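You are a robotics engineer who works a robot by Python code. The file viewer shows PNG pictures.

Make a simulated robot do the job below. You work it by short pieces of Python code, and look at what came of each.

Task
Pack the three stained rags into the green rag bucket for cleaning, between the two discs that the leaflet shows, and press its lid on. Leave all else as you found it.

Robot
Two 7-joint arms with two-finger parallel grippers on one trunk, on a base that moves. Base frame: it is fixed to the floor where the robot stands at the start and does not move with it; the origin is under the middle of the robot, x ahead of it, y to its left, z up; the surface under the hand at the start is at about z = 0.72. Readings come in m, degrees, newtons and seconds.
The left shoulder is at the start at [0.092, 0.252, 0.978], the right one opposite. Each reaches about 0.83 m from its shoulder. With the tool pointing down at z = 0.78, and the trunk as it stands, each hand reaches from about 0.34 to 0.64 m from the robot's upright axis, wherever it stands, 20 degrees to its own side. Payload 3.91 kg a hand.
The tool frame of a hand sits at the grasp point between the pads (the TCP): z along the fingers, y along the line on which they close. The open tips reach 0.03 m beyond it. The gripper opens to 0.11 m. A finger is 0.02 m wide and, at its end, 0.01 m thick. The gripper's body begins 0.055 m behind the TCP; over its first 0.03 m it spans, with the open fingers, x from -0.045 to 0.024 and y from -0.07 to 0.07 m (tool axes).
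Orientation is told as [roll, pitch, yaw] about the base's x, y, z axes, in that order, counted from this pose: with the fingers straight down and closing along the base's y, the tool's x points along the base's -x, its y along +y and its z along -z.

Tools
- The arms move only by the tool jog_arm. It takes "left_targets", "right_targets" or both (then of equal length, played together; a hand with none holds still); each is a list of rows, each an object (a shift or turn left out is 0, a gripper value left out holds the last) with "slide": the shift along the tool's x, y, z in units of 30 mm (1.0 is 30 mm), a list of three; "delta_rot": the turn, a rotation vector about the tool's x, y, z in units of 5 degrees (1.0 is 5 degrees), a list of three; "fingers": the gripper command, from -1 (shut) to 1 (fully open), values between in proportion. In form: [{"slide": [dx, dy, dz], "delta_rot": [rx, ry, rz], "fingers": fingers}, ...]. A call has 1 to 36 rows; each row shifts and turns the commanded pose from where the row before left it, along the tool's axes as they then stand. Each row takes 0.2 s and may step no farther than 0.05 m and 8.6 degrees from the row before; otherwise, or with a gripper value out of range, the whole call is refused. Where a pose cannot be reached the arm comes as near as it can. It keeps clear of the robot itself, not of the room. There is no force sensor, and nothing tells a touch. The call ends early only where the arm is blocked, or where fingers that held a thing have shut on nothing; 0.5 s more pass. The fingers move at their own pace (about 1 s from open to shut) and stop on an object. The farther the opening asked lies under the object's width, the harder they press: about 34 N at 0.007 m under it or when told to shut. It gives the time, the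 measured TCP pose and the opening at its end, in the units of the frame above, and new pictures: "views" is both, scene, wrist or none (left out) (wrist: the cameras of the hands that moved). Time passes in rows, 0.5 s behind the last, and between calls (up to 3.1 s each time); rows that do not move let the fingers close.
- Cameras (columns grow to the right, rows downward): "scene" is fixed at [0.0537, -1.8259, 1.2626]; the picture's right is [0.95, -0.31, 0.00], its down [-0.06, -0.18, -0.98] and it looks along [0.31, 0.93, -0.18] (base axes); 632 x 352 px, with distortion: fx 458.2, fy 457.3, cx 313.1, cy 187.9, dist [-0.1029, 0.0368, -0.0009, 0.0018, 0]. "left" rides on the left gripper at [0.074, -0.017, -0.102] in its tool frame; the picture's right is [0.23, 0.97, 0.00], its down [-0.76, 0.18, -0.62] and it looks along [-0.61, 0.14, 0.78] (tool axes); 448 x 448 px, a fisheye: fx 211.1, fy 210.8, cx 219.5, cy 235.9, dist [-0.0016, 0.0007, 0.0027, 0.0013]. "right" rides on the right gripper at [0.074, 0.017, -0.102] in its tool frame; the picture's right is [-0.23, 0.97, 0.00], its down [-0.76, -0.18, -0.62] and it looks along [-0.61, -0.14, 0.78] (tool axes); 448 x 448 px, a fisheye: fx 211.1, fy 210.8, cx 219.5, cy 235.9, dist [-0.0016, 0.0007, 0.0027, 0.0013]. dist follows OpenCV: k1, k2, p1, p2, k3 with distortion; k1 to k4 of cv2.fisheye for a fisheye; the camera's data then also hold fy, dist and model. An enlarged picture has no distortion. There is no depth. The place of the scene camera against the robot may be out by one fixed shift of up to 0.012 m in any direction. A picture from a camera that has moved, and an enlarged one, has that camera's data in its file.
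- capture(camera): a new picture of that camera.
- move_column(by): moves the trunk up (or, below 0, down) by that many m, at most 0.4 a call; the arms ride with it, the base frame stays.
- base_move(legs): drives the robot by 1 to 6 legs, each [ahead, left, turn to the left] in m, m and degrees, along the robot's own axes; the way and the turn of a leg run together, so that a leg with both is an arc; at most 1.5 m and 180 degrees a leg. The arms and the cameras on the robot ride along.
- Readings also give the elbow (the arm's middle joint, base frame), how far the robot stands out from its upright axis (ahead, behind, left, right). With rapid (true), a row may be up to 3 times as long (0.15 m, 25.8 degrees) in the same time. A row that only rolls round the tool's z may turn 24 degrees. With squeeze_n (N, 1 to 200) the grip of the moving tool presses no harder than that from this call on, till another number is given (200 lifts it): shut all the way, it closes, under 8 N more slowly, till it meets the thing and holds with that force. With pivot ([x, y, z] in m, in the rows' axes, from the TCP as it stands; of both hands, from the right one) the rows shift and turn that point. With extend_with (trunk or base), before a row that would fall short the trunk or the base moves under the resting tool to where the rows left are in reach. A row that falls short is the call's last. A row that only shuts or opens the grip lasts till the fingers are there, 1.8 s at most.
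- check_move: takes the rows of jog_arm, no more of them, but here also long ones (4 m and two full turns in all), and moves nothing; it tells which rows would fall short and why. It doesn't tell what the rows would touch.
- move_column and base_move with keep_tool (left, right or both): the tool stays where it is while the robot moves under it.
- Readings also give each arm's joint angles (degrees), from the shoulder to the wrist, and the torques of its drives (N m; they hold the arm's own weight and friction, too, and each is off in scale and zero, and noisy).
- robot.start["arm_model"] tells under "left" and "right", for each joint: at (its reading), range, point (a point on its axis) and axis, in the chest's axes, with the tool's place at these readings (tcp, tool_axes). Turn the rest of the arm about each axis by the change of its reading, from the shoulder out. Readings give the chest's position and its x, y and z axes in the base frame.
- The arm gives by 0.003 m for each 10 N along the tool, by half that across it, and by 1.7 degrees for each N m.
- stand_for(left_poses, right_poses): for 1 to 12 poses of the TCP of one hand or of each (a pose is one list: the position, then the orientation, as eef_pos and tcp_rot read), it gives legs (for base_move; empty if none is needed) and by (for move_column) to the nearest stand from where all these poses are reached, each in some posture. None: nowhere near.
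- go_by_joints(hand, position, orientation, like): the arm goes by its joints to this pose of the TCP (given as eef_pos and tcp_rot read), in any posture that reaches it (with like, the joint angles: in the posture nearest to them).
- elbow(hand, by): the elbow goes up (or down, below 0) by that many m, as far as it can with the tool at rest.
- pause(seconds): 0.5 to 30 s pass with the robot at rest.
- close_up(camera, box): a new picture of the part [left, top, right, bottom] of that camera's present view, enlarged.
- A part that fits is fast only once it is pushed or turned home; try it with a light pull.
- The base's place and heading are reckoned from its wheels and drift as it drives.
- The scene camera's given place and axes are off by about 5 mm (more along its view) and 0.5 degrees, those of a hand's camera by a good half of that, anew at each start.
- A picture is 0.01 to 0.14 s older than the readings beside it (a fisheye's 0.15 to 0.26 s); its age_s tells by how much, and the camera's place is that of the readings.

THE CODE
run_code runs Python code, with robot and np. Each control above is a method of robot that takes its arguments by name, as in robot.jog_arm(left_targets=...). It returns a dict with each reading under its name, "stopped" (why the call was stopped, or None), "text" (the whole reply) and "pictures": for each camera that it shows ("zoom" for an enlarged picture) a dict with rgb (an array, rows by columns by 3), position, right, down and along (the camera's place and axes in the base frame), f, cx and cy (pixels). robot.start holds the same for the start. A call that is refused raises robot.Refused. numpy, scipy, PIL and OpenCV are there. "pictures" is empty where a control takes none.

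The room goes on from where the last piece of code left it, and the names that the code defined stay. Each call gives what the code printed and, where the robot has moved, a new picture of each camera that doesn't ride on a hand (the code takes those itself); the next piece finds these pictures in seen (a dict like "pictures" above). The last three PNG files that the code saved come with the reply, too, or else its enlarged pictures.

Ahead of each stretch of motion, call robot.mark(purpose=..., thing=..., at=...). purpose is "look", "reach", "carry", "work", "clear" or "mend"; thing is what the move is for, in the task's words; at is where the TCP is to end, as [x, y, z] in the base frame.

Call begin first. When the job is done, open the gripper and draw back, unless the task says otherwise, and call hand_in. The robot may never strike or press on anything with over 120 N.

Request:
begin()

```text
The code runs in /workdir/runs/start0.
time: 0.0
left_eef_pos: [0.3667, 0.4303, 0.9752]
left_tcp_rot: [-0.1, -0.2, 0.1]
left_finger_gap: 0.1101
left_joint angles: [51.7, 117.9, 2.7, 119.1, 122.6, -92.1, 26.8]
left_joint torques: [8.4, 11.66, 9.36, -4.69, 0.13, -0.08, 0.06]
left_elbow: [0.0797, 0.5442, 1.137]
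right_eef_pos: [0.4978, 0.0382, 0.9256]
right_tcp_rot: [0.0, -0.1, 0.0]
right_finger_gap: 0.1102
right_joint angles: [130.6, 3.1, -70.3, 83.7, -88.4, 110.1, -98.5]
right_joint torques: [13.63, 0.69, 7.35, 0.09, 0.05, -0.06, -0.22]
right_elbow: [0.4254, -0.2423, 1.011]
trunk travel left (down, up): [-0.236, 0.278]
robot x, y, heading: [-0.0015, 0.0005, -0.0]
stands out: [0.544, 0.322, 0.625, 0.318]
chest position: [0.0765, -0.0003, 0.9898]
chest axes: [[0.7993, 0.0, -0.6009], [0.0, 1.0, 0.0], [0.6009, 0.0, 0.7993]]
at 0 s; pictures: scene
```

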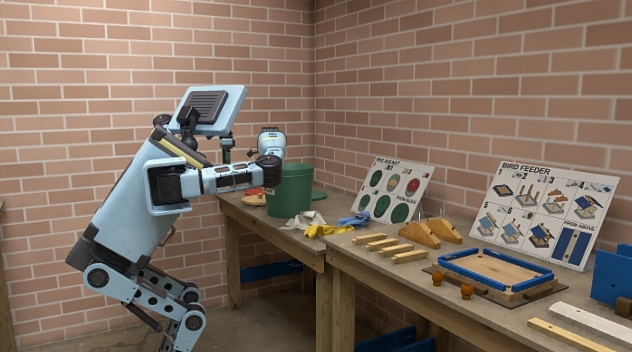

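```python
from PIL import Image
print(robot.start.keys())
print(robot.start['arm_model'])
def save(p,name):
    Image.fromarray(p['rgb']).save(name)
r=robot.close_up(camera='scene',box=[345,145,445,235]); save(r['pictures']['zoom'],'a.png'); print(r['text'])
r=robot.close_up(camera='scene',box=[225,150,385,250]); save(r['pictures']['zoom'],'b.png')
```

```text
dict_keys(['stopped', 'text', 'time', 'left_eef_pos', 'left_tcp_rot', 'left_finger_gap', 'left_joint angles', 'left_joint torques', 'left_elbow', 'right_eef_pos', 'right_tcp_rot', 'right_finger_gap', 'right_joint angles', 'right_joint torques', 'right_elbow', 'trunk travel left (down, up)', 'robot x, y, heading', 'stands out', 'chest position', 'chest axes', 'pictures', 'arm_model'])
{'left': {'at': [51.68, 117.93, 2.73, 119.12, 122.57, -92.06, 26.84], 'range': [[-66.0, 170.0], [-23.0, 147.0], [-147.0, 147.0], [2.0, 144.0], [-164.0, 164.0], [-115.0, 115.0], [-172.0, 172.0]], 'point': [[0.02, 0.182, 0.0], [0.02, 0.252, 0.0], [-0.0167, 0.3402, 0.029], [-0.0847, 0.5454, 0.1209], [-0.0178, 0.524, 0.196], [0.1265, 0.4301, 0.3143], [0.1597, 0.4302, 0.2704]], 'axis': [[0.0, -1.0, 0.0], [0.62, 0.0, 0.7846], [0.3675, -0.8835, -0.2904], [0.7219, 0.4678, -0.5099], [-0.6911, 0.4494, -0.5661], [-0.3586, -0.8932, -0.2713], [-0.6023, -0.0007, 0.7983]], 'slides': [False, False, False, False, False, False, False], 'tcp': [0.241, 0.4303, 0.1626], 'tool_axes': [[-0.7983, -0.002, -0.6023], [-0.002, 1.0, -0.0007], [0.6023, 0.0007, -0.7983]]}, 'right': {'at': [130.6, 3.1, -70.34, 83.7, -88.4, 110.12, -98.49], 'range': [[-66.0, 170.0], [-23.0, 147.0], [-147.0, 147.0], [2.0, 144.0], [-164.0, 164.0], [-115.0, 115.0], [-172.0, 172.0]], 'point': [[0.02, -0.182, 0.0], [0.02, -0.252, 0.0], [0.0957, -0.2574, 0.0649], [0.2669, -0.2418, 0.2249],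 [0.2807, -0.1552, 0.2785], [0.2606, 0.0388, 0.3534], [0.2937, 0.0388, 0.3094]], 'axis': [[0.0, -1.0, 0.0], [0.6507, 0.0, -0.7593], [0.7582, -0.054, 0.6498], [-0.6266, -0.3359, 0.7032], [-0.0959, 0.9287, 0.3582], [-0.7905, 0.1476, -0.5944], [0.6009, 0.0, -0.7993]], 'slides': [False, False, False, False, False, False, False], 'tcp': [0.3748, 0.0388, 0.2015], 'tool_axes': [[-0.7993, -0.0001, -0.6009], [-0.0001, 1.0, -0.0001], [0.6009, 0.0, -0.7993]]}}
3.86 times; it has an f, cx and cy of its own
at 0 s; pictures: a.png, b.png
```

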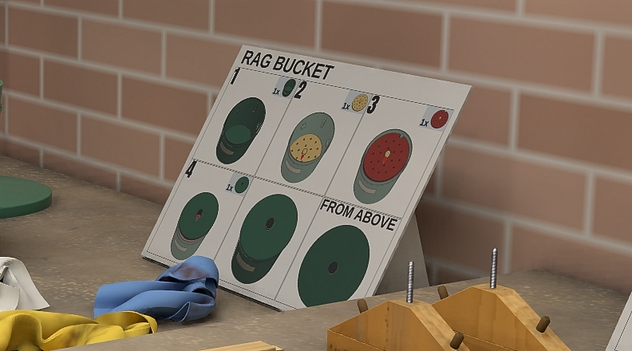

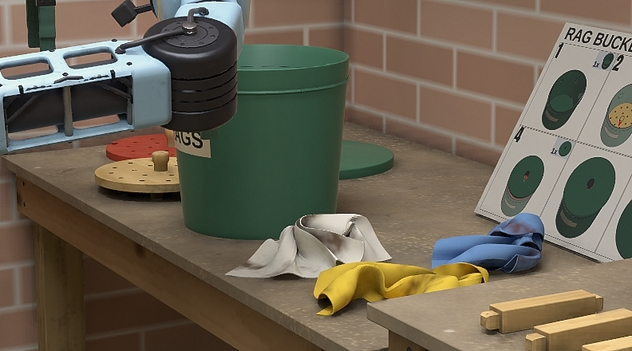

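```python
L0=robot.capture(camera='left')['pictures']['left']; R0=robot.capture(camera='right')['pictures']['right']
def up(p,name,k=2):
    im=Image.fromarray(p['rgb']); im.resize((im.width*k,im.height*k),Image.LANCZOS).save(name)
up(L0,'l.png'); up(R0,'r.png')
print({k:v for k,v in L0.items() if k!='rgb'})
print({k:v for k,v in R0.items() if k!='rgb'})
```

```text
{'position': array([0.293 , 0.4124, 1.0767]), 'right': array([-2.286e-01,  9.735e-01,  8.000e-04]), 'down': array([0.7607, 0.1781, 0.6241]), 'along': array([ 0.6075,  0.1433, -0.7813]), 'f': 211.1, 'cx': 219.5, 'cy': 235.9, 'fy': 210.8, 'dist': array([-0.0016,  0.0007,  0.0027,  0.0013]), 'model': 'fisheye', 'age_s': 0.22}
{'position': array([0.4234, 0.0557, 1.0275]), 'right': array([2.255e-01, 9.743e-01, 1.000e-04]), 'down': array([ 0.7614, -0.1763,  0.6239]), 'along': array([ 0.6078, -0.1407, -0.7816]), 'f': 211.1, 'cx': 219.5, 'cy': 235.9, 'fy': 210.8, 'dist': array([-0.0016,  0.0007,  0.0027,  0.0013]), 'model': 'fisheye', 'age_s': 0.242}
at 0 s; pictures: l.png, r.png
```

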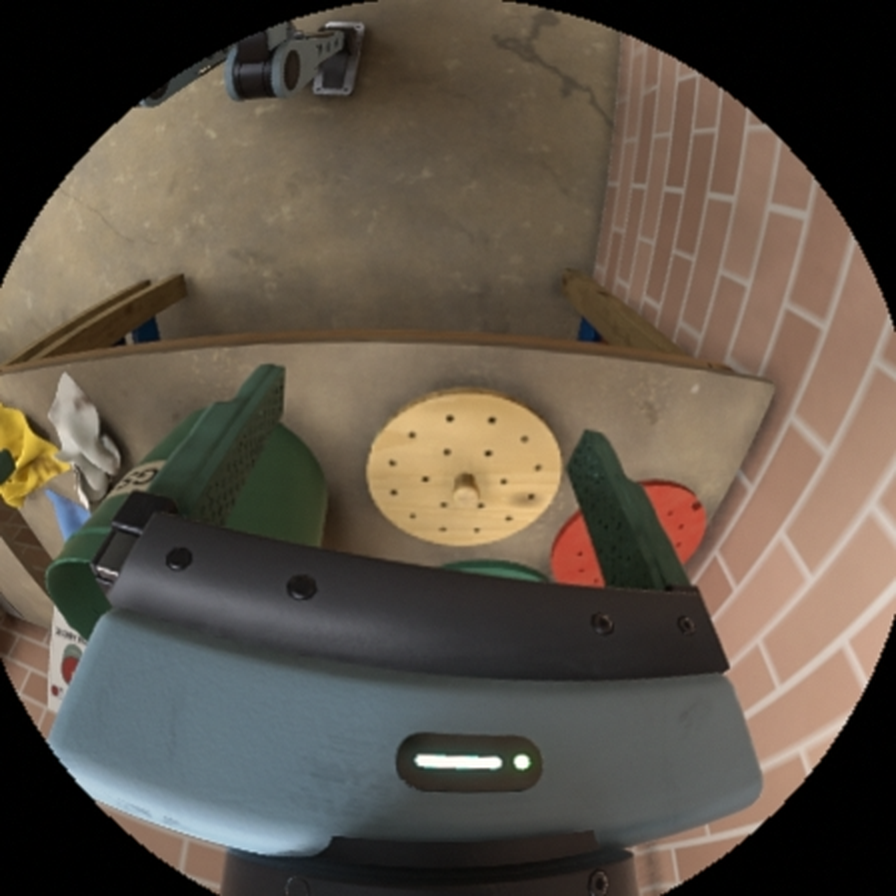

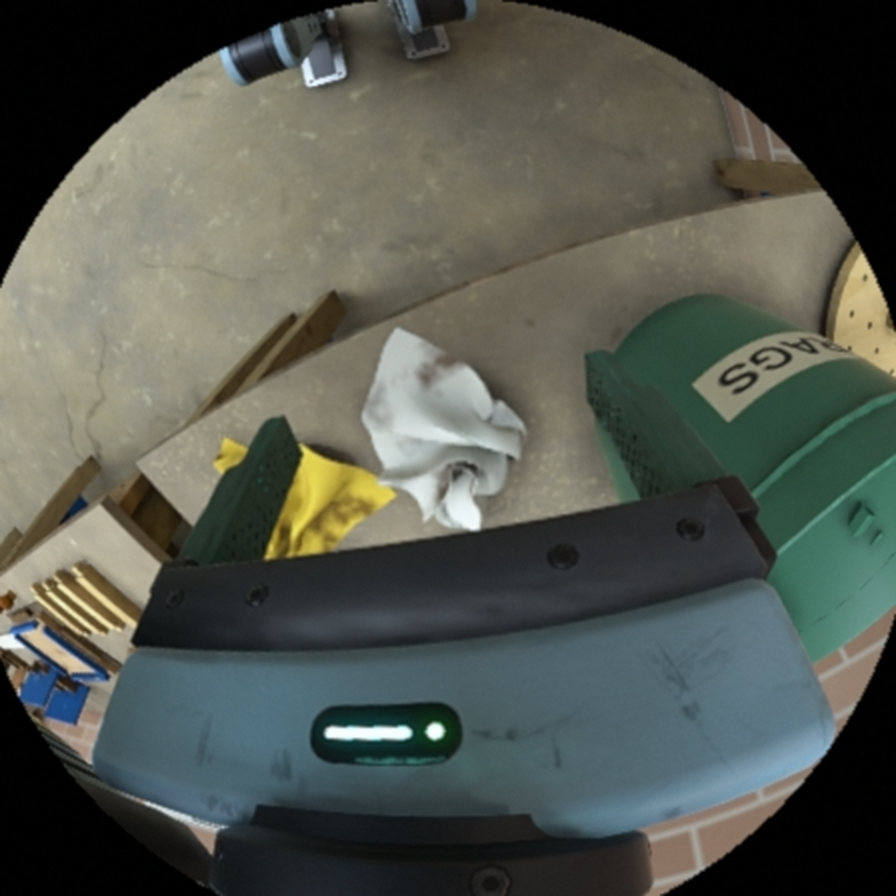

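```python
def zoom(cam,box,name,k=1):
    p=robot.close_up(camera=cam,box=box)['pictures']['zoom']; up(p,name,k); return p
z=zoom('scene',[365,152,435,200],'a.png',2)
z=zoom('scene',[378,162,432,200],'b.png',2)
z=zoom('scene',[348,185,422,230],'c.png',2)
```

```text
at 0 s; pictures: a.png, b.png, c.png
```

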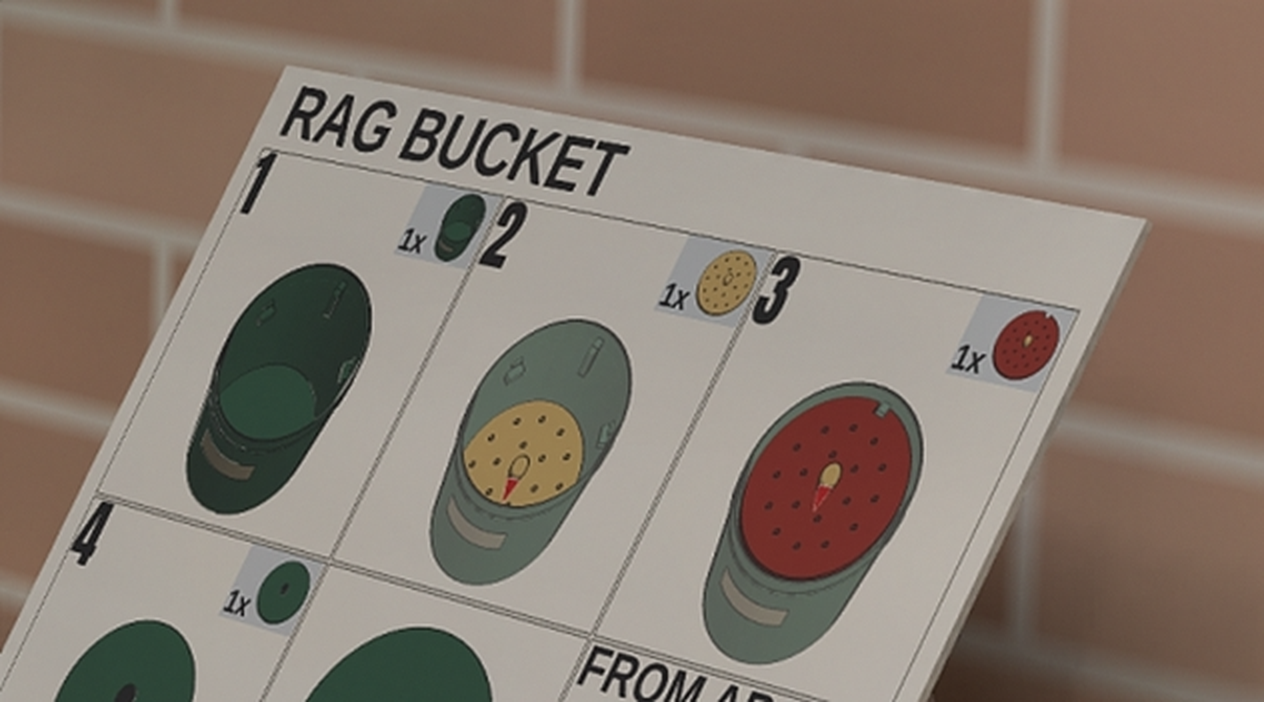

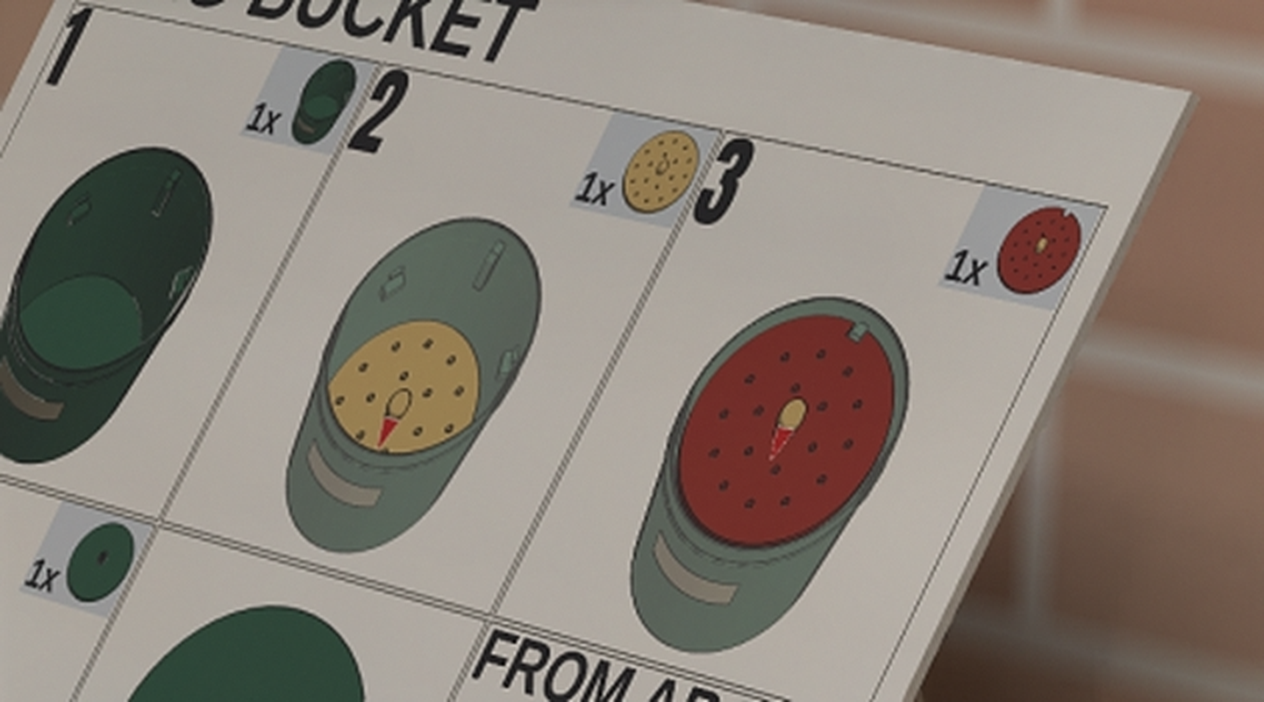

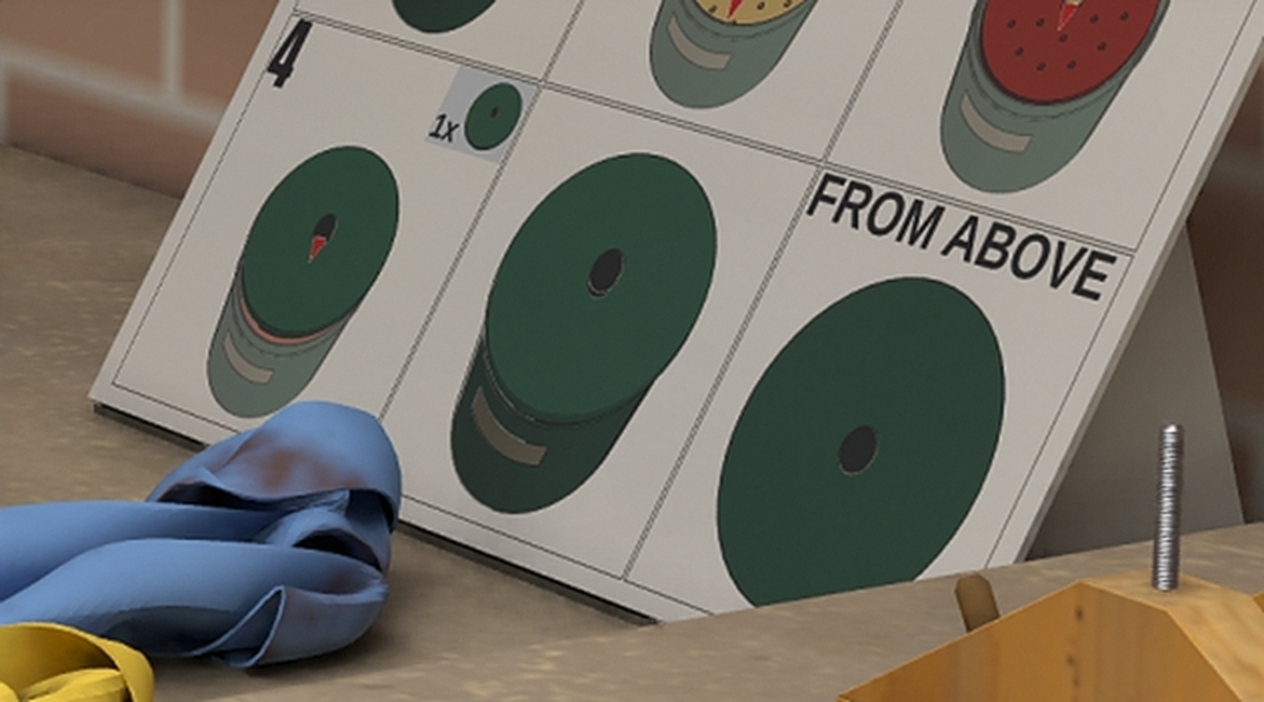

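```python
import cv2
from scipy.spatial.transform import Rotation as Rot
def ray(p,u,v):
    K=np.array([[p['f'],0,p['cx']],[0,p.get('fy',p['f']),p['cy']],[0,0,1.]])
    pt=np.array([[[u,v]]],float)
    if p.get('model')=='fisheye':
        x=(u-p['cx'])/p['f']; y=(v-p['cy'])/p['fy']; td=np.hypot(x,y); th=td; k=p['dist']
        for _ in range(20):
            th=th-(th*(1+k[0]*th**2+k[1]*th**4+k[2]*th**6+k[3]*th**8)-td)/(1+3*k[0]*th**2+5*k[1]*th**4+7*k[2]*th**6+9*k[3]*th**8)
        d=np.array([np.sin(th)*x/max(td,1e-9),np.sin(th)*y/max(td,1e-9),np.cos(th)])
    elif p.get('dist') is not None:
        q=cv2.undistortPoints(pt,K,np.array(p['dist'],float))[0,0]; d=np.array([q[0],q[1],1])
    else:
        d=np.array([(u-p['cx'])/p['f'],(v-p['cy'])/p.get('fy',p['f']),1])
    w=d[0]*np.array(p['right'])+d[1]*np.array(p['down'])+d[2]*np.array(p['along'])
    return np.array(p['position'],float),w/np.linalg.norm(w)
def onz(p,u,v,z):
    o,d=ray(p,u,v); return o+d*(z-o[2])/d[2]
def proj(p,X):
    X=np.atleast_2d(X)-np.array(p['position'])
    c=np.stack([X@np.array(p['right']),X@np.array(p['down']),X@np.array(p['along'])],1)
    fy=p.get('fy',p['f'])
    if p.get('model')=='fisheye':
        r=np.hypot(c[:,0],c[:,1]); th=np.arctan2(r,c[:,2]); k=p['dist']
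        td=th*(1+k[0]*th**2+k[1]*th**4+k[2]*th**6+k[3]*th**8)
        x=td*c[:,0]/r; y=td*c[:,1]/r
    else:
        x=c[:,0]/c[:,2]; y=c[:,1]/c[:,2]
        if p.get('dist') is not None:
            k1,k2,p1,p2,k3=p['dist']; r2=x*x+y*y; g=1+k1*r2+k2*r2*r2+k3*r2**3
            x,y=x*g+2*p1*x*y+p2*(r2+2*x*x), y*g+p1*(r2+2*y*y)+2*p2*x*y
    return np.stack([x*p['f']+p['cx'],y*fy+p['cy']],1)
def tri(*obs):
    A=np.zeros((3,3)); b=np.zeros(3); rs=[]
    for p,u,v in obs:
        o,d=ray(p,u,v); M=np.eye(3)-np.outer(d,d); A+=M; b+=M@o; rs.append((o,M))
    X=np.linalg.solve(A,b)
    return X,[round(float(np.linalg.norm(M@(X-o))),4) for o,M in rs]
S0=robot.start['pictures']['scene']
print({k:v for k,v in S0.items() if k!='rgb'})
Zb=zoom('scene',[235,158,340,222],'a.png',2)
print({k:v for k,v in Zb.items() if k!='rgb'},Zb['rgb'].shape)
Zl=zoom('left',[170,170,370,320],'b.png',2)
print({k:v for k,v in Zl.items() if k!='rgb'},Zl['rgb'].shape)
Zr=zoom('right',[290,120,448,340],'c.png',2)
```

```text
{'position': array([ 0.0537, -1.8259,  1.2626]), 'right': array([ 0.9501, -0.312 ,  0.    ]), 'down': array([-0.0576, -0.1754, -0.9828]), 'along': array([ 0.3067,  0.9337, -0.1846]), 'f': 458.2, 'cx': 313.1, 'cy': 187.9, 'fy': 457.3, 'dist': array([-0.1029,  0.0368, -0.0009,  0.0018,  0.    ]), 'model': 'radial', 'age_s': 0.027}
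{'position': array([ 0.0537, -1.8259,  1.2626]), 'right': array([ 0.9501, -0.312 ,  0.    ]), 'down': array([-0.0576, -0.1754, -0.9828]), 'along': array([ 0.3067,  0.9337, -0.1846]), 'f': 2501.5, 'cx': 456.7, 'cy': 163.8, 'age_s': 0.027} (351, 632, 3)
{'position': array([0.293 , 0.4124, 1.0767]), 'right': array([-2.286e-01,  9.735e-01,  8.000e-04]), 'down': array([0.7607, 0.1781, 0.6241]), 'along': array([ 0.6075,  0.1433, -0.7813]), 'f': 379.1, 'cx': 95.6, 'cy': 200.3, 'age_s': 0.22} (448, 448, 3)
at 0 s; pictures: a.png, b.png, c.png
```

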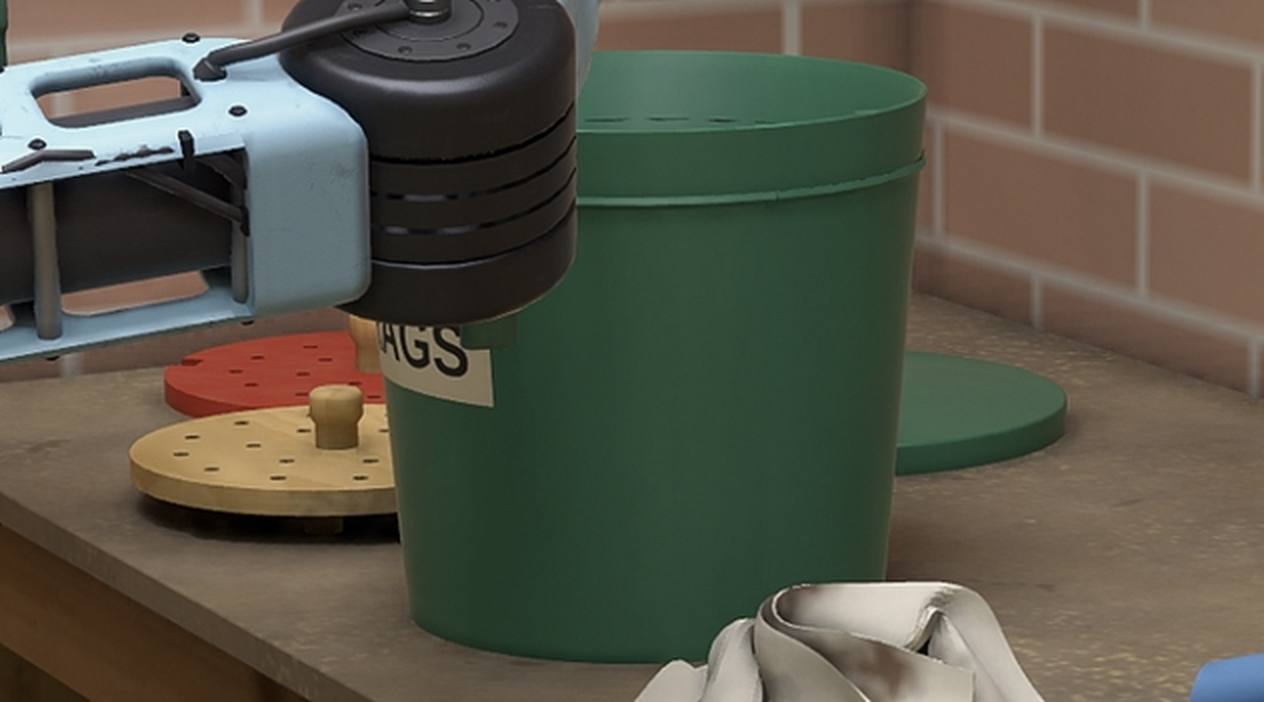

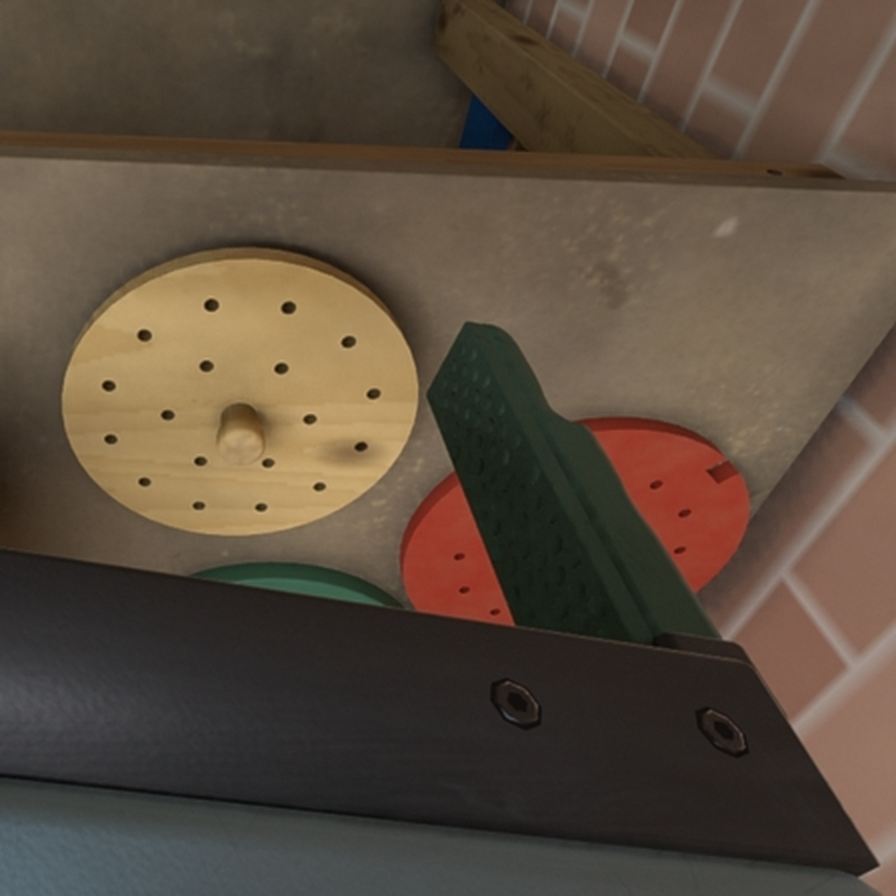

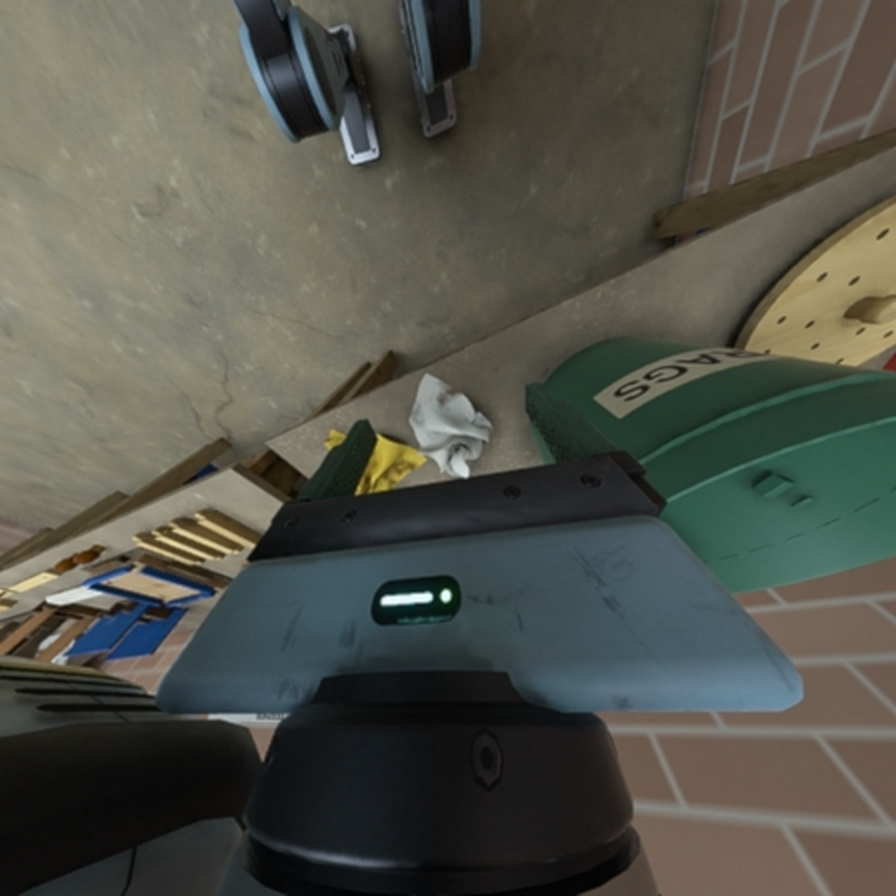

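```python
h=lambda u,v:((u+.5)/2-.5,(v+.5)/2-.5)
print('wood knob top',tri((Zl,*h(240,441)),(Zb,*h(336,389))))
print('notch',tri((Zl,*h(722,470)),(Zb,*h(192,363))))
for z in (0.72,0.74,0.745,0.75):
    pts=np.array([onz(Zl,*h(u,v),z) for u,v in [(62,400),(240,261),(418,400),(240,535),(110,305),(375,305),(120,497),(360,492)]])
    A=np.c_[2*pts[:,:2],np.ones(len(pts))]; s=np.linalg.lstsq(A,(pts[:,:2]**2).sum(1),rcond=None)[0]
    print(z,s[:2],np.sqrt(s[2]+s[0]**2+s[1]**2))
print('table edge', onz(Zl,*h(100,160),.72),onz(Zl,*h(800,188),.72), onz(Zb,*h(0,490),.72),onz(Zb,*h(400,695),.72))
print('bucket base',[onz(Zb,*h(u,v),.72) for u,v in [(412,615),(470,646),(600,662),(886,590)]])
print('lid',[onz(Zb,*h(u,v),.72) for u,v in [(1066,425),(900,474),(1000,460)]],[onz(Zl,*h(u,v),.72) for u,v in [(190,577),(280,562),(400,602)]])
print('red',[onz(Zl,*h(u,v),.73) for u,v in [(402,570),(455,475),(610,428),(749,510),(700,590)]])
print('white',onz(R0,*h(445,440),.74),'yellow',onz(R0,*h(320,500),.74))
Zc=zoom('scene',[272,200,378,245],'a.png',2)
Zw=zoom('right',[100,150,280,290],'b.png',2)
Zk=zoom('left',[20,170,190,340],'c.png',2)
```

```text
wood knob top (array([0.52699538, 0.49287285, 0.79402307]), [0.0039, 0.0039])
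notch (array([0.51134857, 0.77874003, 0.75685815]), [0.0081, 0.0081])
0.72 [0.57509726 0.50878098] 0.1068520785968707
0.74 [0.5592802  0.50337694] 0.10086093317511864
0.745 [0.55532594 0.50202594] 0.09936314681968567
0.75 [0.55137167 0.50067493] 0.09786536046424829
table edge [0.43615731 0.40108826 0.72      ] [0.37145825 0.73858465 0.72      ] [0.38286681 0.64388029 0.72      ] [0.48681483 0.18846122 0.72      ]
bucket base [array([0.52226828, 0.32446852, 0.72      ]), array([0.53412583, 0.26113118, 0.72      ]), array([0.58123215, 0.21611378, 0.72      ]), array([0.73959565, 0.30327356, 0.72      ])]
lid [array([0.94491572, 0.6276809 , 0.72      ]), array([0.82304721, 0.53890524, 0.72      ]), array([0.88246277, 0.55499085, 0.72      ])] [array([0.7326276 , 0.51463661, 0.72      ]), array([0.70113136, 0.57430324, 0.72      ]), array([0.72532938, 0.677698  , 0.72      ])]
red [array([0.67830911, 0.65701019, 0.73      ]), array([0.5829263 , 0.65248629, 0.73      ]), array([0.52530262, 0.72619174, 0.73      ]), array([0.56828954, 0.85610546, 0.73      ]), array([0.64995499, 0.87833283, 0.73      ])]
white [0.61482264 0.01603277 0.74      ] yellow [ 0.65419533 -0.1139996   0.74      ]
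at 0 s; pictures: a.png, b.png, c.png
```

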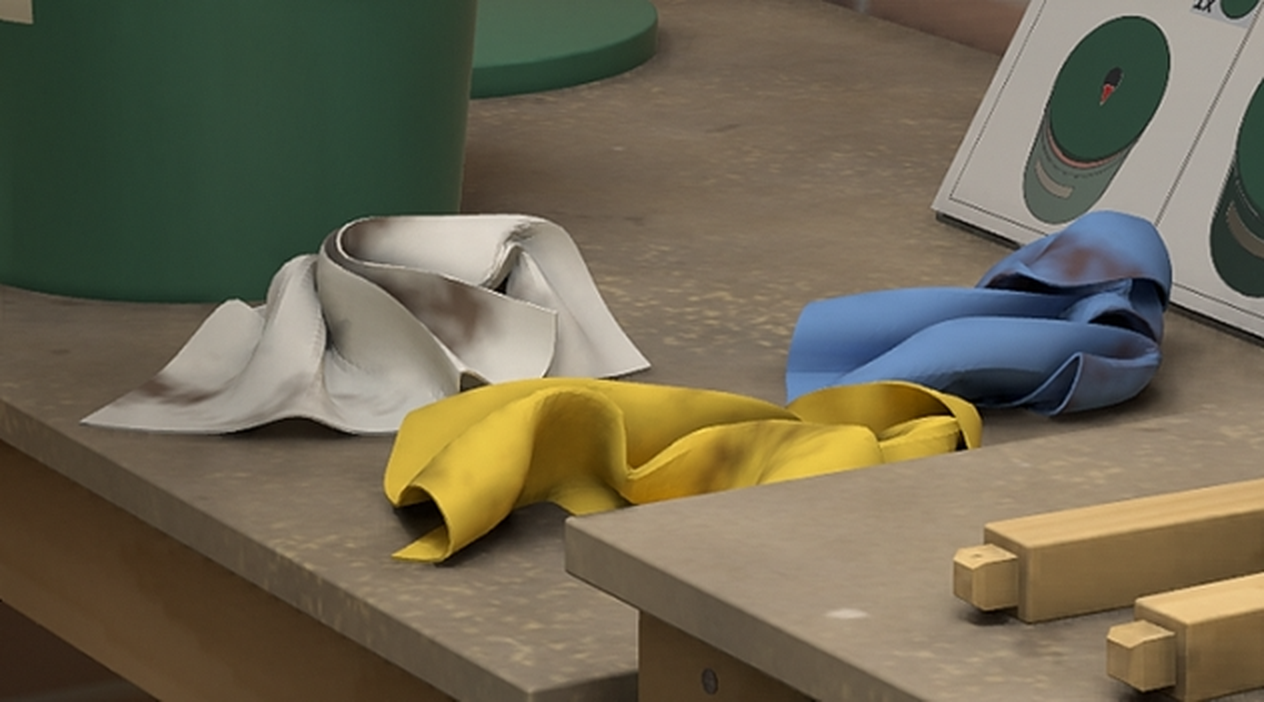

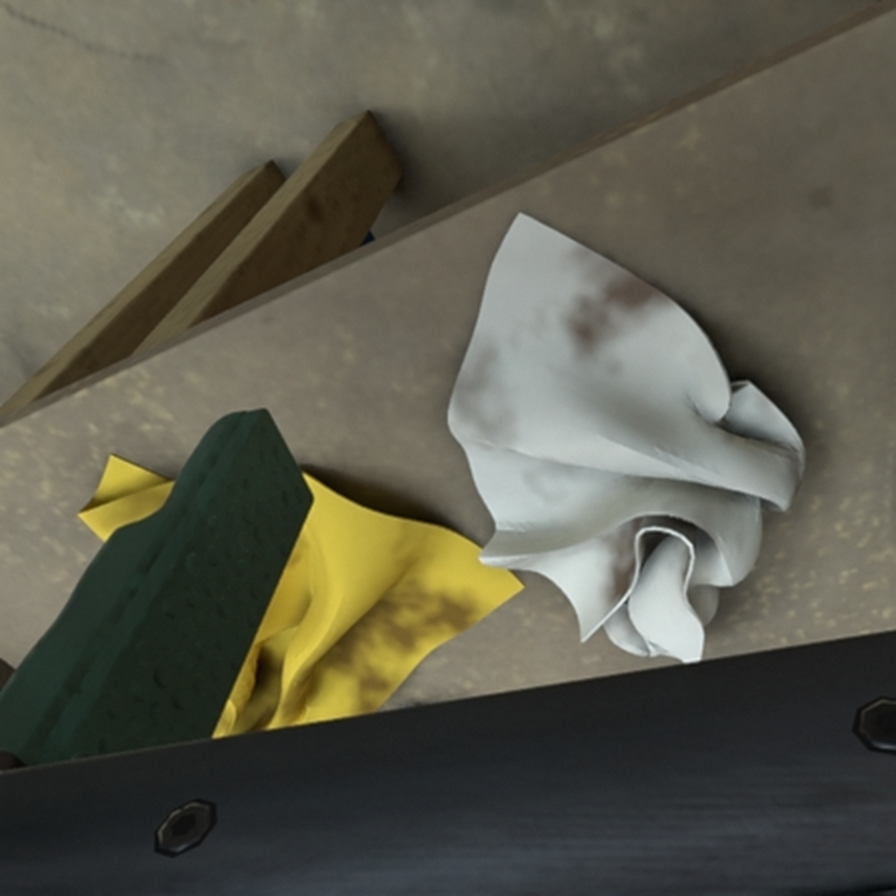

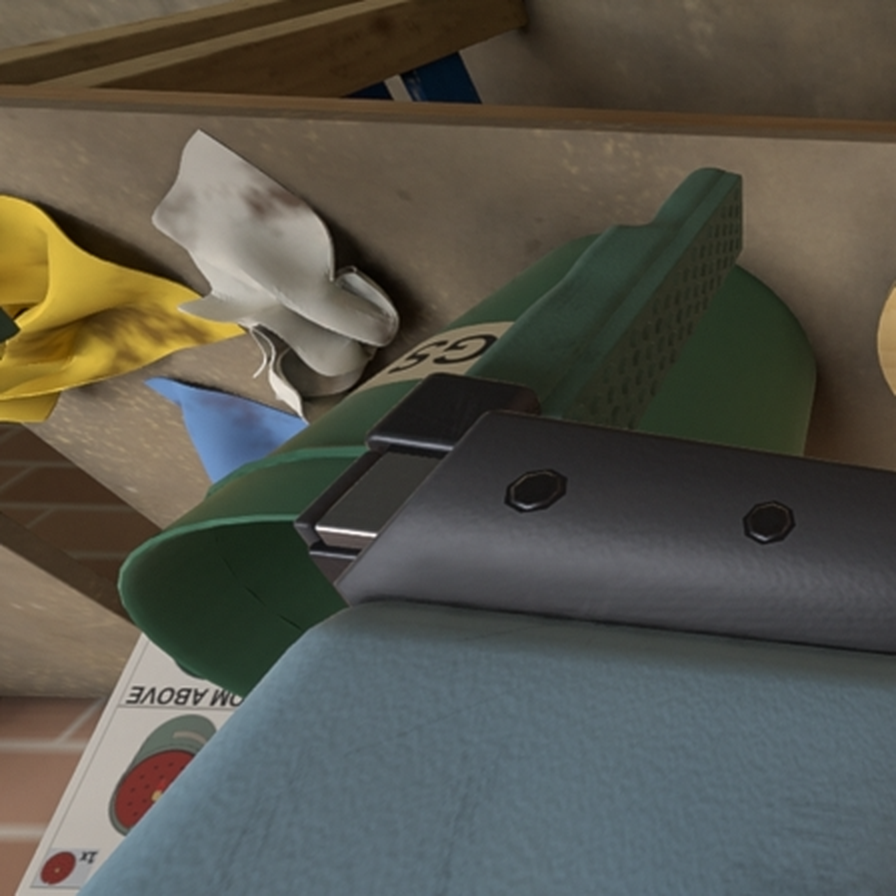

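```python
a=(Zc,*h(82,423));b=(Zw,*h(521,213));c=(Zk,*h(198,130))
print(tri(a,b,c),tri(b,c),tri(a,b))
print(tri((Zw,*h(523,587)),(Zk,*h(245,331))))
print(tri((Zc,*h(392,556)),(Zw,*h(112,455))))
a=(Zc,*h(556,312));b=(Zw,*h(584,641));c=(Zk,*h(253,378))
print(tri(a,b,c),tri(b,c),tri(a,b))
print('blue corner',tri((Zc,*h(788,400)),(Zk,*h(146,382))), onz(Zk,*h(146,382),.72))
Zr2=zoom('right',[300,115,447,215],'a.png',2)
print({k:v for k,v in Zr2.items() if k!='rgb'})
Image.fromarray(R0['rgb'][100:340,280:448]).resize((168*5,240*5),Image.LANCZOS).save('b.png')
Zs=zoom('scene',[205,120,345,230],'c.png',2)
```

```text
(array([0.51087492, 0.0090234 , 0.7325172 ]), [0.008, 0.0066, 0.0056]) (array([0.51956048, 0.00194534, 0.72205627]), [0.0013, 0.0013]) (array([0.50779051, 0.00512937, 0.73518395]), [0.0062, 0.0062])
(array([ 0.68382704, -0.04710071,  0.71932568]), [0.0007, 0.0007])
(array([ 0.56474534, -0.1767275 ,  0.73332225]), [0.0038, 0.0038])
(array([ 0.67881425, -0.0106608 ,  0.76384934]), [0.0035, 0.0055, 0.0056]) (array([ 0.69316039, -0.01951471,  0.75208866]), [0.0014, 0.0014]) (array([ 0.67482246, -0.01516568,  0.7665574 ]), [0.0017, 0.0017])
blue corner (array([ 0.72673185, -0.10525176,  0.74875498]), [0.0033, 0.0033]) [ 0.75881201 -0.1461307   0.72      ]
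{'position': array([0.4234, 0.0557, 1.0275]), 'right': array([2.255e-01, 9.743e-01, 1.000e-04]), 'down': array([ 0.7614, -0.1763,  0.6239]), 'along': array([ 0.6078, -0.1407, -0.7816]), 'f': 219.6, 'cx': -23.2, 'cy': 470.8, 'age_s': 0.242}
at 0 s; pictures: a.png, b.png, c.png
```

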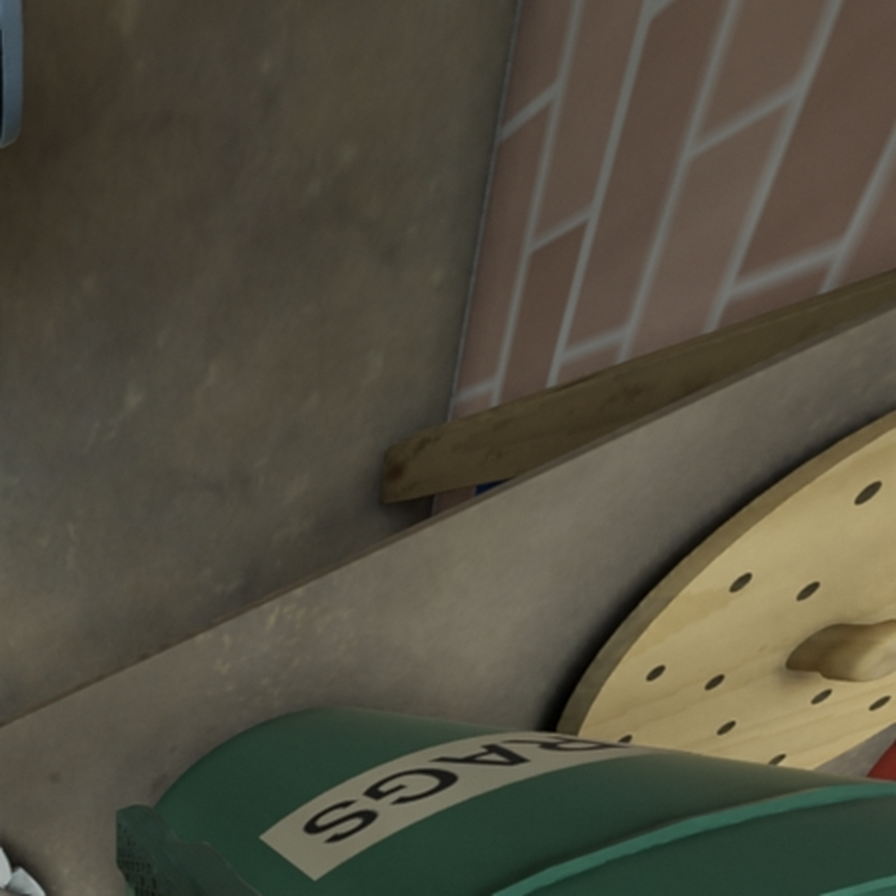

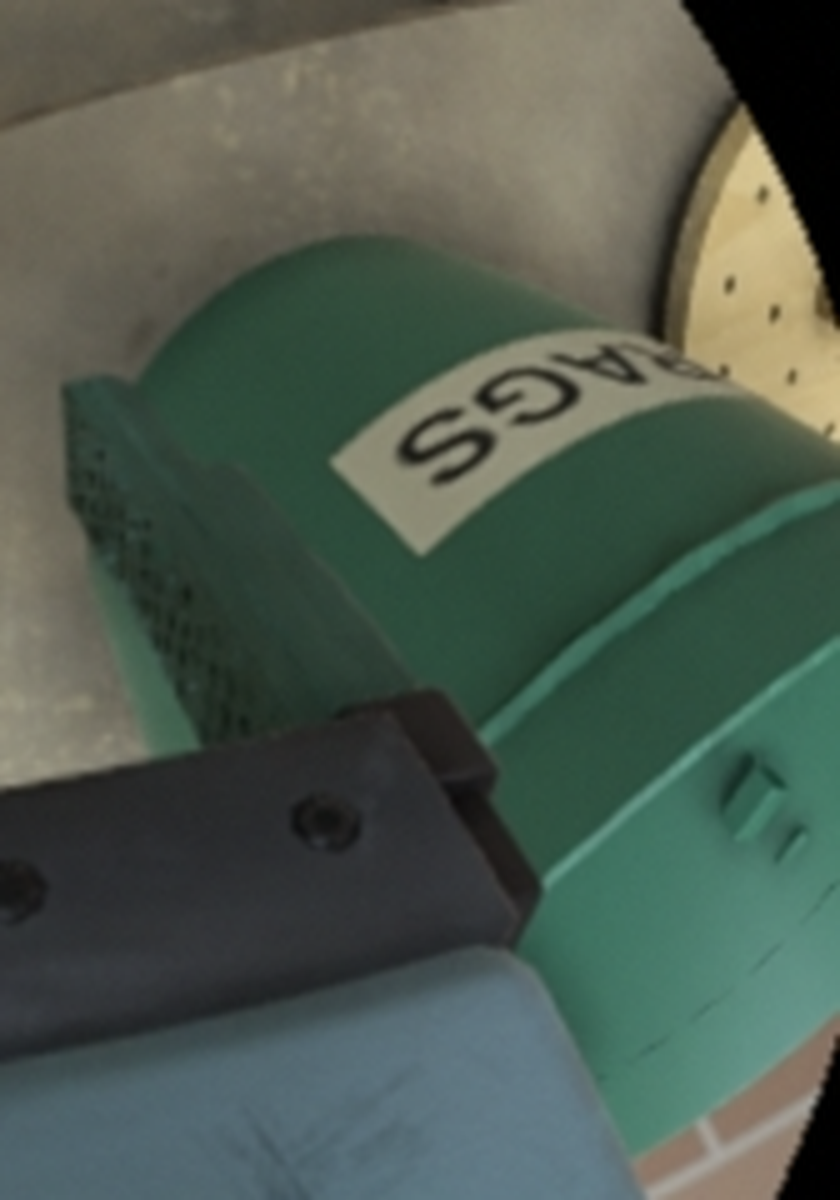

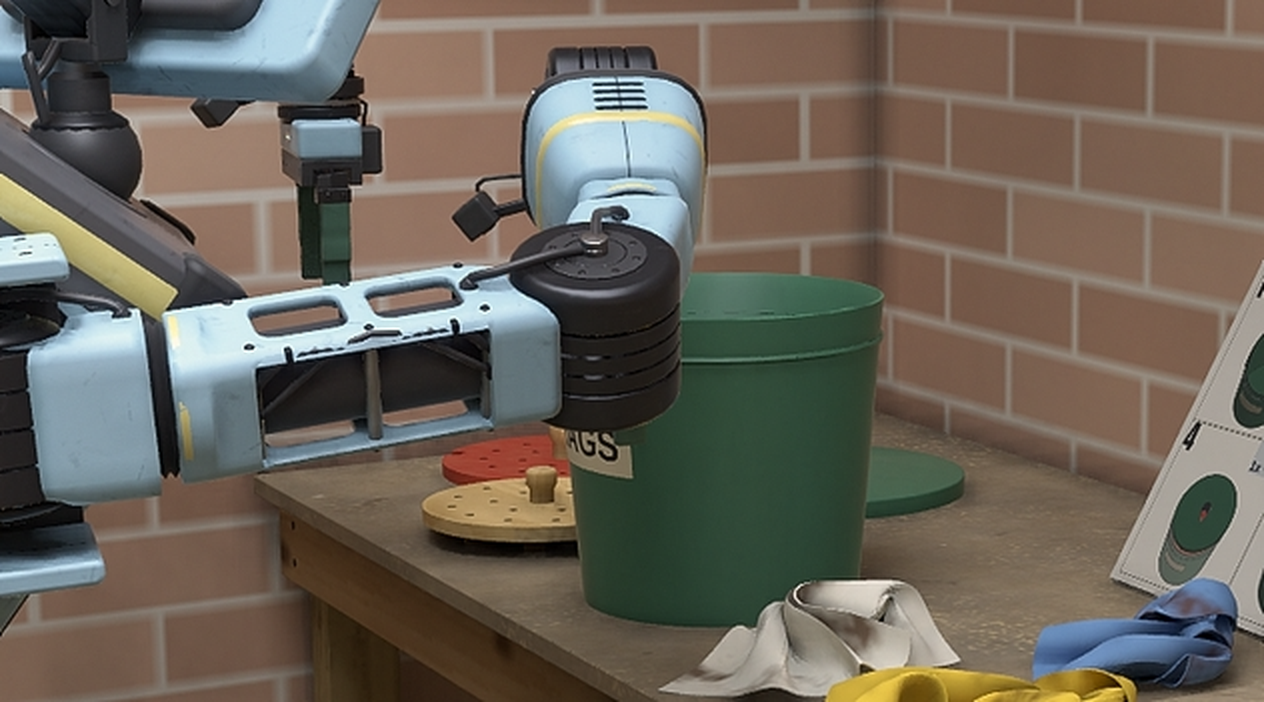

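```python
from scipy.optimize import least_squares
def corr(p,c):
    # c: 3 translation in camera axes, 3 rotvec in camera axes
    M=np.stack([p['right'],p['down'],p['along']],1); q=dict(p)
    q['position']=np.array(p['position'])+M@c[:3]; M2=M@Rot.from_rotvec(c[3:6]).as_matrix()
    q['right'],q['down'],q['along']=M2.T; return q
c5=lambda u,v:(280+(u+.5)/5-.5,100+(v+.5)/5-.5)
PTS={ 'wc':[('s',Zc,*h(82,423)),('r',Zw,*h(521,213)),('l',Zk,*h(198,130))],
 'yc':[('r',Zw,*h(523,587)),('l',Zk,*h(245,331))],
 'y2':[('s',Zc,*h(392,556)),('r',Zw,*h(112,455))],
 'wu':[('s',Zc,*h(556,312)),('r',Zw,*h(584,641)),('l',Zk,*h(253,378))],
 'knob':[('l',Zl,*h(240,441)),('s',Zb,*h(336,389))],
 'notch':[('l',Zl,*h(722,470)),('s',Zb,*h(192,363))],
 'label':[('r',Zr2,*h(260,837)),('s',Zb,*h(494,407))],
 'h1':[('l',Zl,*h(211,305)),('r',Zr2,*h(868,493)),('s',Zb,*h(181,454))],
 'h2':[('l',Zl,*h(144,335)),('r',Zr2,*h(741,582)),('s',Zb,*h(211,469))],
 'h3':[('l',Zl,*h(108,386)),('r',Zr2,*h(656,673)),('s',Zb,*h(278,478))],
 'tc':[('l',L0,*h(776,384)),('s',Zs,*h(254,477))],
}
for k,v in PTS.items(): print(k,tri(*[o[1:] for o in v]))
CIR={'rim':[('r',R0,*c5(*q)) for q in [(548,880),(650,795),(750,715),(838,645),(640,1155),(750,1080),(830,1015)]]+[('l',Zk,*h(*q)) for q in [(295,516),(200,520),(140,547),(118,585),(135,626),(185,668),(240,693)]]+[('s',Zb,*h(*q)) for q in [(600,51),(700,50),(800,56),(880,68),(927,90),(880,112),(800,124),(700,131),(590,132)]],
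'base':[('r',R0,*c5(*q)) for q in [(135,380),(200,305),(280,252),(350,235)]]+[('l',Zk,*h(*q)) for q in [(740,265),(790,310),(590,236)]]+[('s',Zb,*h(*q)) for q in [(414,620),(470,646),(600,662),(660,662)]]}
def angres(p,u,v,X):
    o,d=ray(p,u,v); e=X-o; e=e/np.linalg.norm(e); return np.cross(d,e)
TH=np.linspace(0,2*np.pi,721)
def circ(c,r,z): return np.c_[c[0]+r*np.cos(TH),c[1]+r*np.sin(TH),np.full(len(TH),z)]
def circres(p,u,v,c,r,z):
    o,d=ray(p,u,v); E=circ(c,r,z)-o; E/=np.linalg.norm(E,axis=1)[:,None]
    i=np.argmax((E@d)[:-1]); t=E[i+1]-E[i-1 if i else -2]; n=np.cross(E[i],t); n/=np.linalg.norm(n); return n@d
names=list(PTS)
def f(x):
    C={'s':x[0:6],'l':x[6:12],'r':x[12:18]}; b=x[18:23]; X=x[23:].reshape(-1,3)
    res=list(x[0:3]/.008)+list(x[3:6]/.007)+list(x[6:9]/.002)+list(x[9:12]/.004)+list(x[12:15]/.002)+list(x[15:18]/.004)
    sg={'s':.0005,'l':.003,'r':.003}
    for i,n in enumerate(names):
        for cam,p,u,v in PTS[n]: res+=list(angres(corr(p,C[cam]),u,v,X[i])/sg[cam])
        if n in('wc','yc','y2','tc'): res.append((X[i,2]-.721)/.003)
    for cam,p,u,v in CIR['rim']: res.append(circres(corr(p,C[cam]),u,v,b[:2],b[2],b[3])/sg[cam])
    for cam,p,u,v in CIR['base']: res.append(circres(corr(p,C[cam]),u,v,b[:2],b[4],.72)/sg[cam])
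    return np.array(res)
x0=np.r_[np.zeros(18),.62,.25,.12,.94,.105,np.concatenate([tri(*[o[1:] for o in PTS[n]])[0] for n in names])]
sol=least_squares(f,x0,loss='soft_l1',diff_step=None,x_scale=.01)
np.set_printoptions(precision=4,suppress=True,linewidth=150)
x=sol.x; print(x[:18].reshape(3,6)); print('bucket',x[18:23]); 
for n,X in zip(names,x[23:].reshape(-1,3)): print(n,X)
print(np.round(sol.fun,1))
CC={'s':x[0:6],'l':x[6:12],'r':x[12:18]}
```

```text
wc (array([0.51087492, 0.0090234 , 0.7325172 ]), [0.008, 0.0066, 0.0056])
yc (array([ 0.68382704, -0.04710071,  0.71932568]), [0.0007, 0.0007])
y2 (array([ 0.56474534, -0.1767275 ,  0.73332225]), [0.0038, 0.0038])
wu (array([ 0.67881425, -0.0106608 ,  0.76384934]), [0.0035, 0.0055, 0.0056])
knob (array([0.52699538, 0.49287285, 0.79402307]), [0.0039, 0.0039])
notch (array([0.51134857, 0.77874003, 0.75685815]), [0.0081, 0.0081])
label (array([0.52902703, 0.16613037, 0.84861683]), [0.0054, 0.0054])
h1 (array([0.46571732, 0.46007146, 0.76576209]), [0.0095, 0.0199, 0.0229])
h2 (array([0.48366922, 0.43114847, 0.76710331]), [0.0137, 0.0249, 0.0313])
h3 (array([0.51567319, 0.41795072, 0.76733487]), [0.0157, 0.0269, 0.0345])
tc (array([0.33604469, 0.80906712, 0.73710701]), [0.014, 0.014])
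[[-0.0056  0.0026 -0.0007 -0.0048  0.0131  0.0009]
 [ 0.0005 -0.001   0.0005  0.0011  0.0006 -0.0008]
 [-0.0002  0.0011  0.0002  0.0007  0.0099 -0.0006]]
bucket [0.6367 0.2554 0.1244 0.9501 0.1062]
wc [0.5209 0.0033 0.7203]
yc [ 0.6826 -0.043   0.7213]
y2 [ 0.5774 -0.1849  0.7208]
wu [ 0.6941 -0.0169  0.7516]
knob [0.5506 0.5    0.7735]
notch [0.541  0.8172 0.7274]
label [0.5498 0.1828 0.8283]
h1 [0.4794 0.4669 0.7544]
h2 [0.5049 0.4383 0.7528]
h3 [0.5423 0.4261 0.7499]
tc [0.3532 0.832  0.7159]
[ -0.7   0.3  -0.1  -0.7   1.9   0.1   0.3  -0.5   0.3   0.3   0.1  -0.2  -0.1   0.5   0.1   0.2   2.5  -0.1   0.1   0.1   0.6  -0.4  -0.4  -0.1
   0.5  -0.1   0.4  -0.2  -0.    0.4  -0.1  -0.1  -0.5   0.5   0.1   0.   -0.   -0.   -0.    0.   -0.   -0.1  -0.1   0.1   0.3  -0.3  -0.3  -0.3
   0.4  -0.1   0.6   0.3  -2.   -0.4  -0.7   0.4   1.    0.2  -0.4  -0.3  -0.2   0.1   0.3   0.1  -0.4  -0.2  -0.3   0.2   0.6  -0.2   0.9   0.
   2.4   0.3   0.9  -0.4  -1.6  -7.8  -0.2   1.2  -0.1   1.7   0.2   0.8  -0.3  -4.8 -21.5  -0.    1.9   0.1   0.    0.4   0.6   0.4  -6.5 -28.2
  -0.2  -0.4  -0.5   0.6   0.1   0.6  -1.7   0.2  -0.5  -0.9   0.3   0.5   0.1   0.6  -0.1   1.1  -0.1  -0.2   0.    0.   -1.   -0.1   0.2   0.
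  -0.4   0.1   0.1   0.1   0.3   0.3  -0.1   0.3   1.2   1.   -0.   -0.7  -1.2  -0.7  -0.1  -0.1  -0.2]
at 0 s; pictures: none, as the robot has not moved
```

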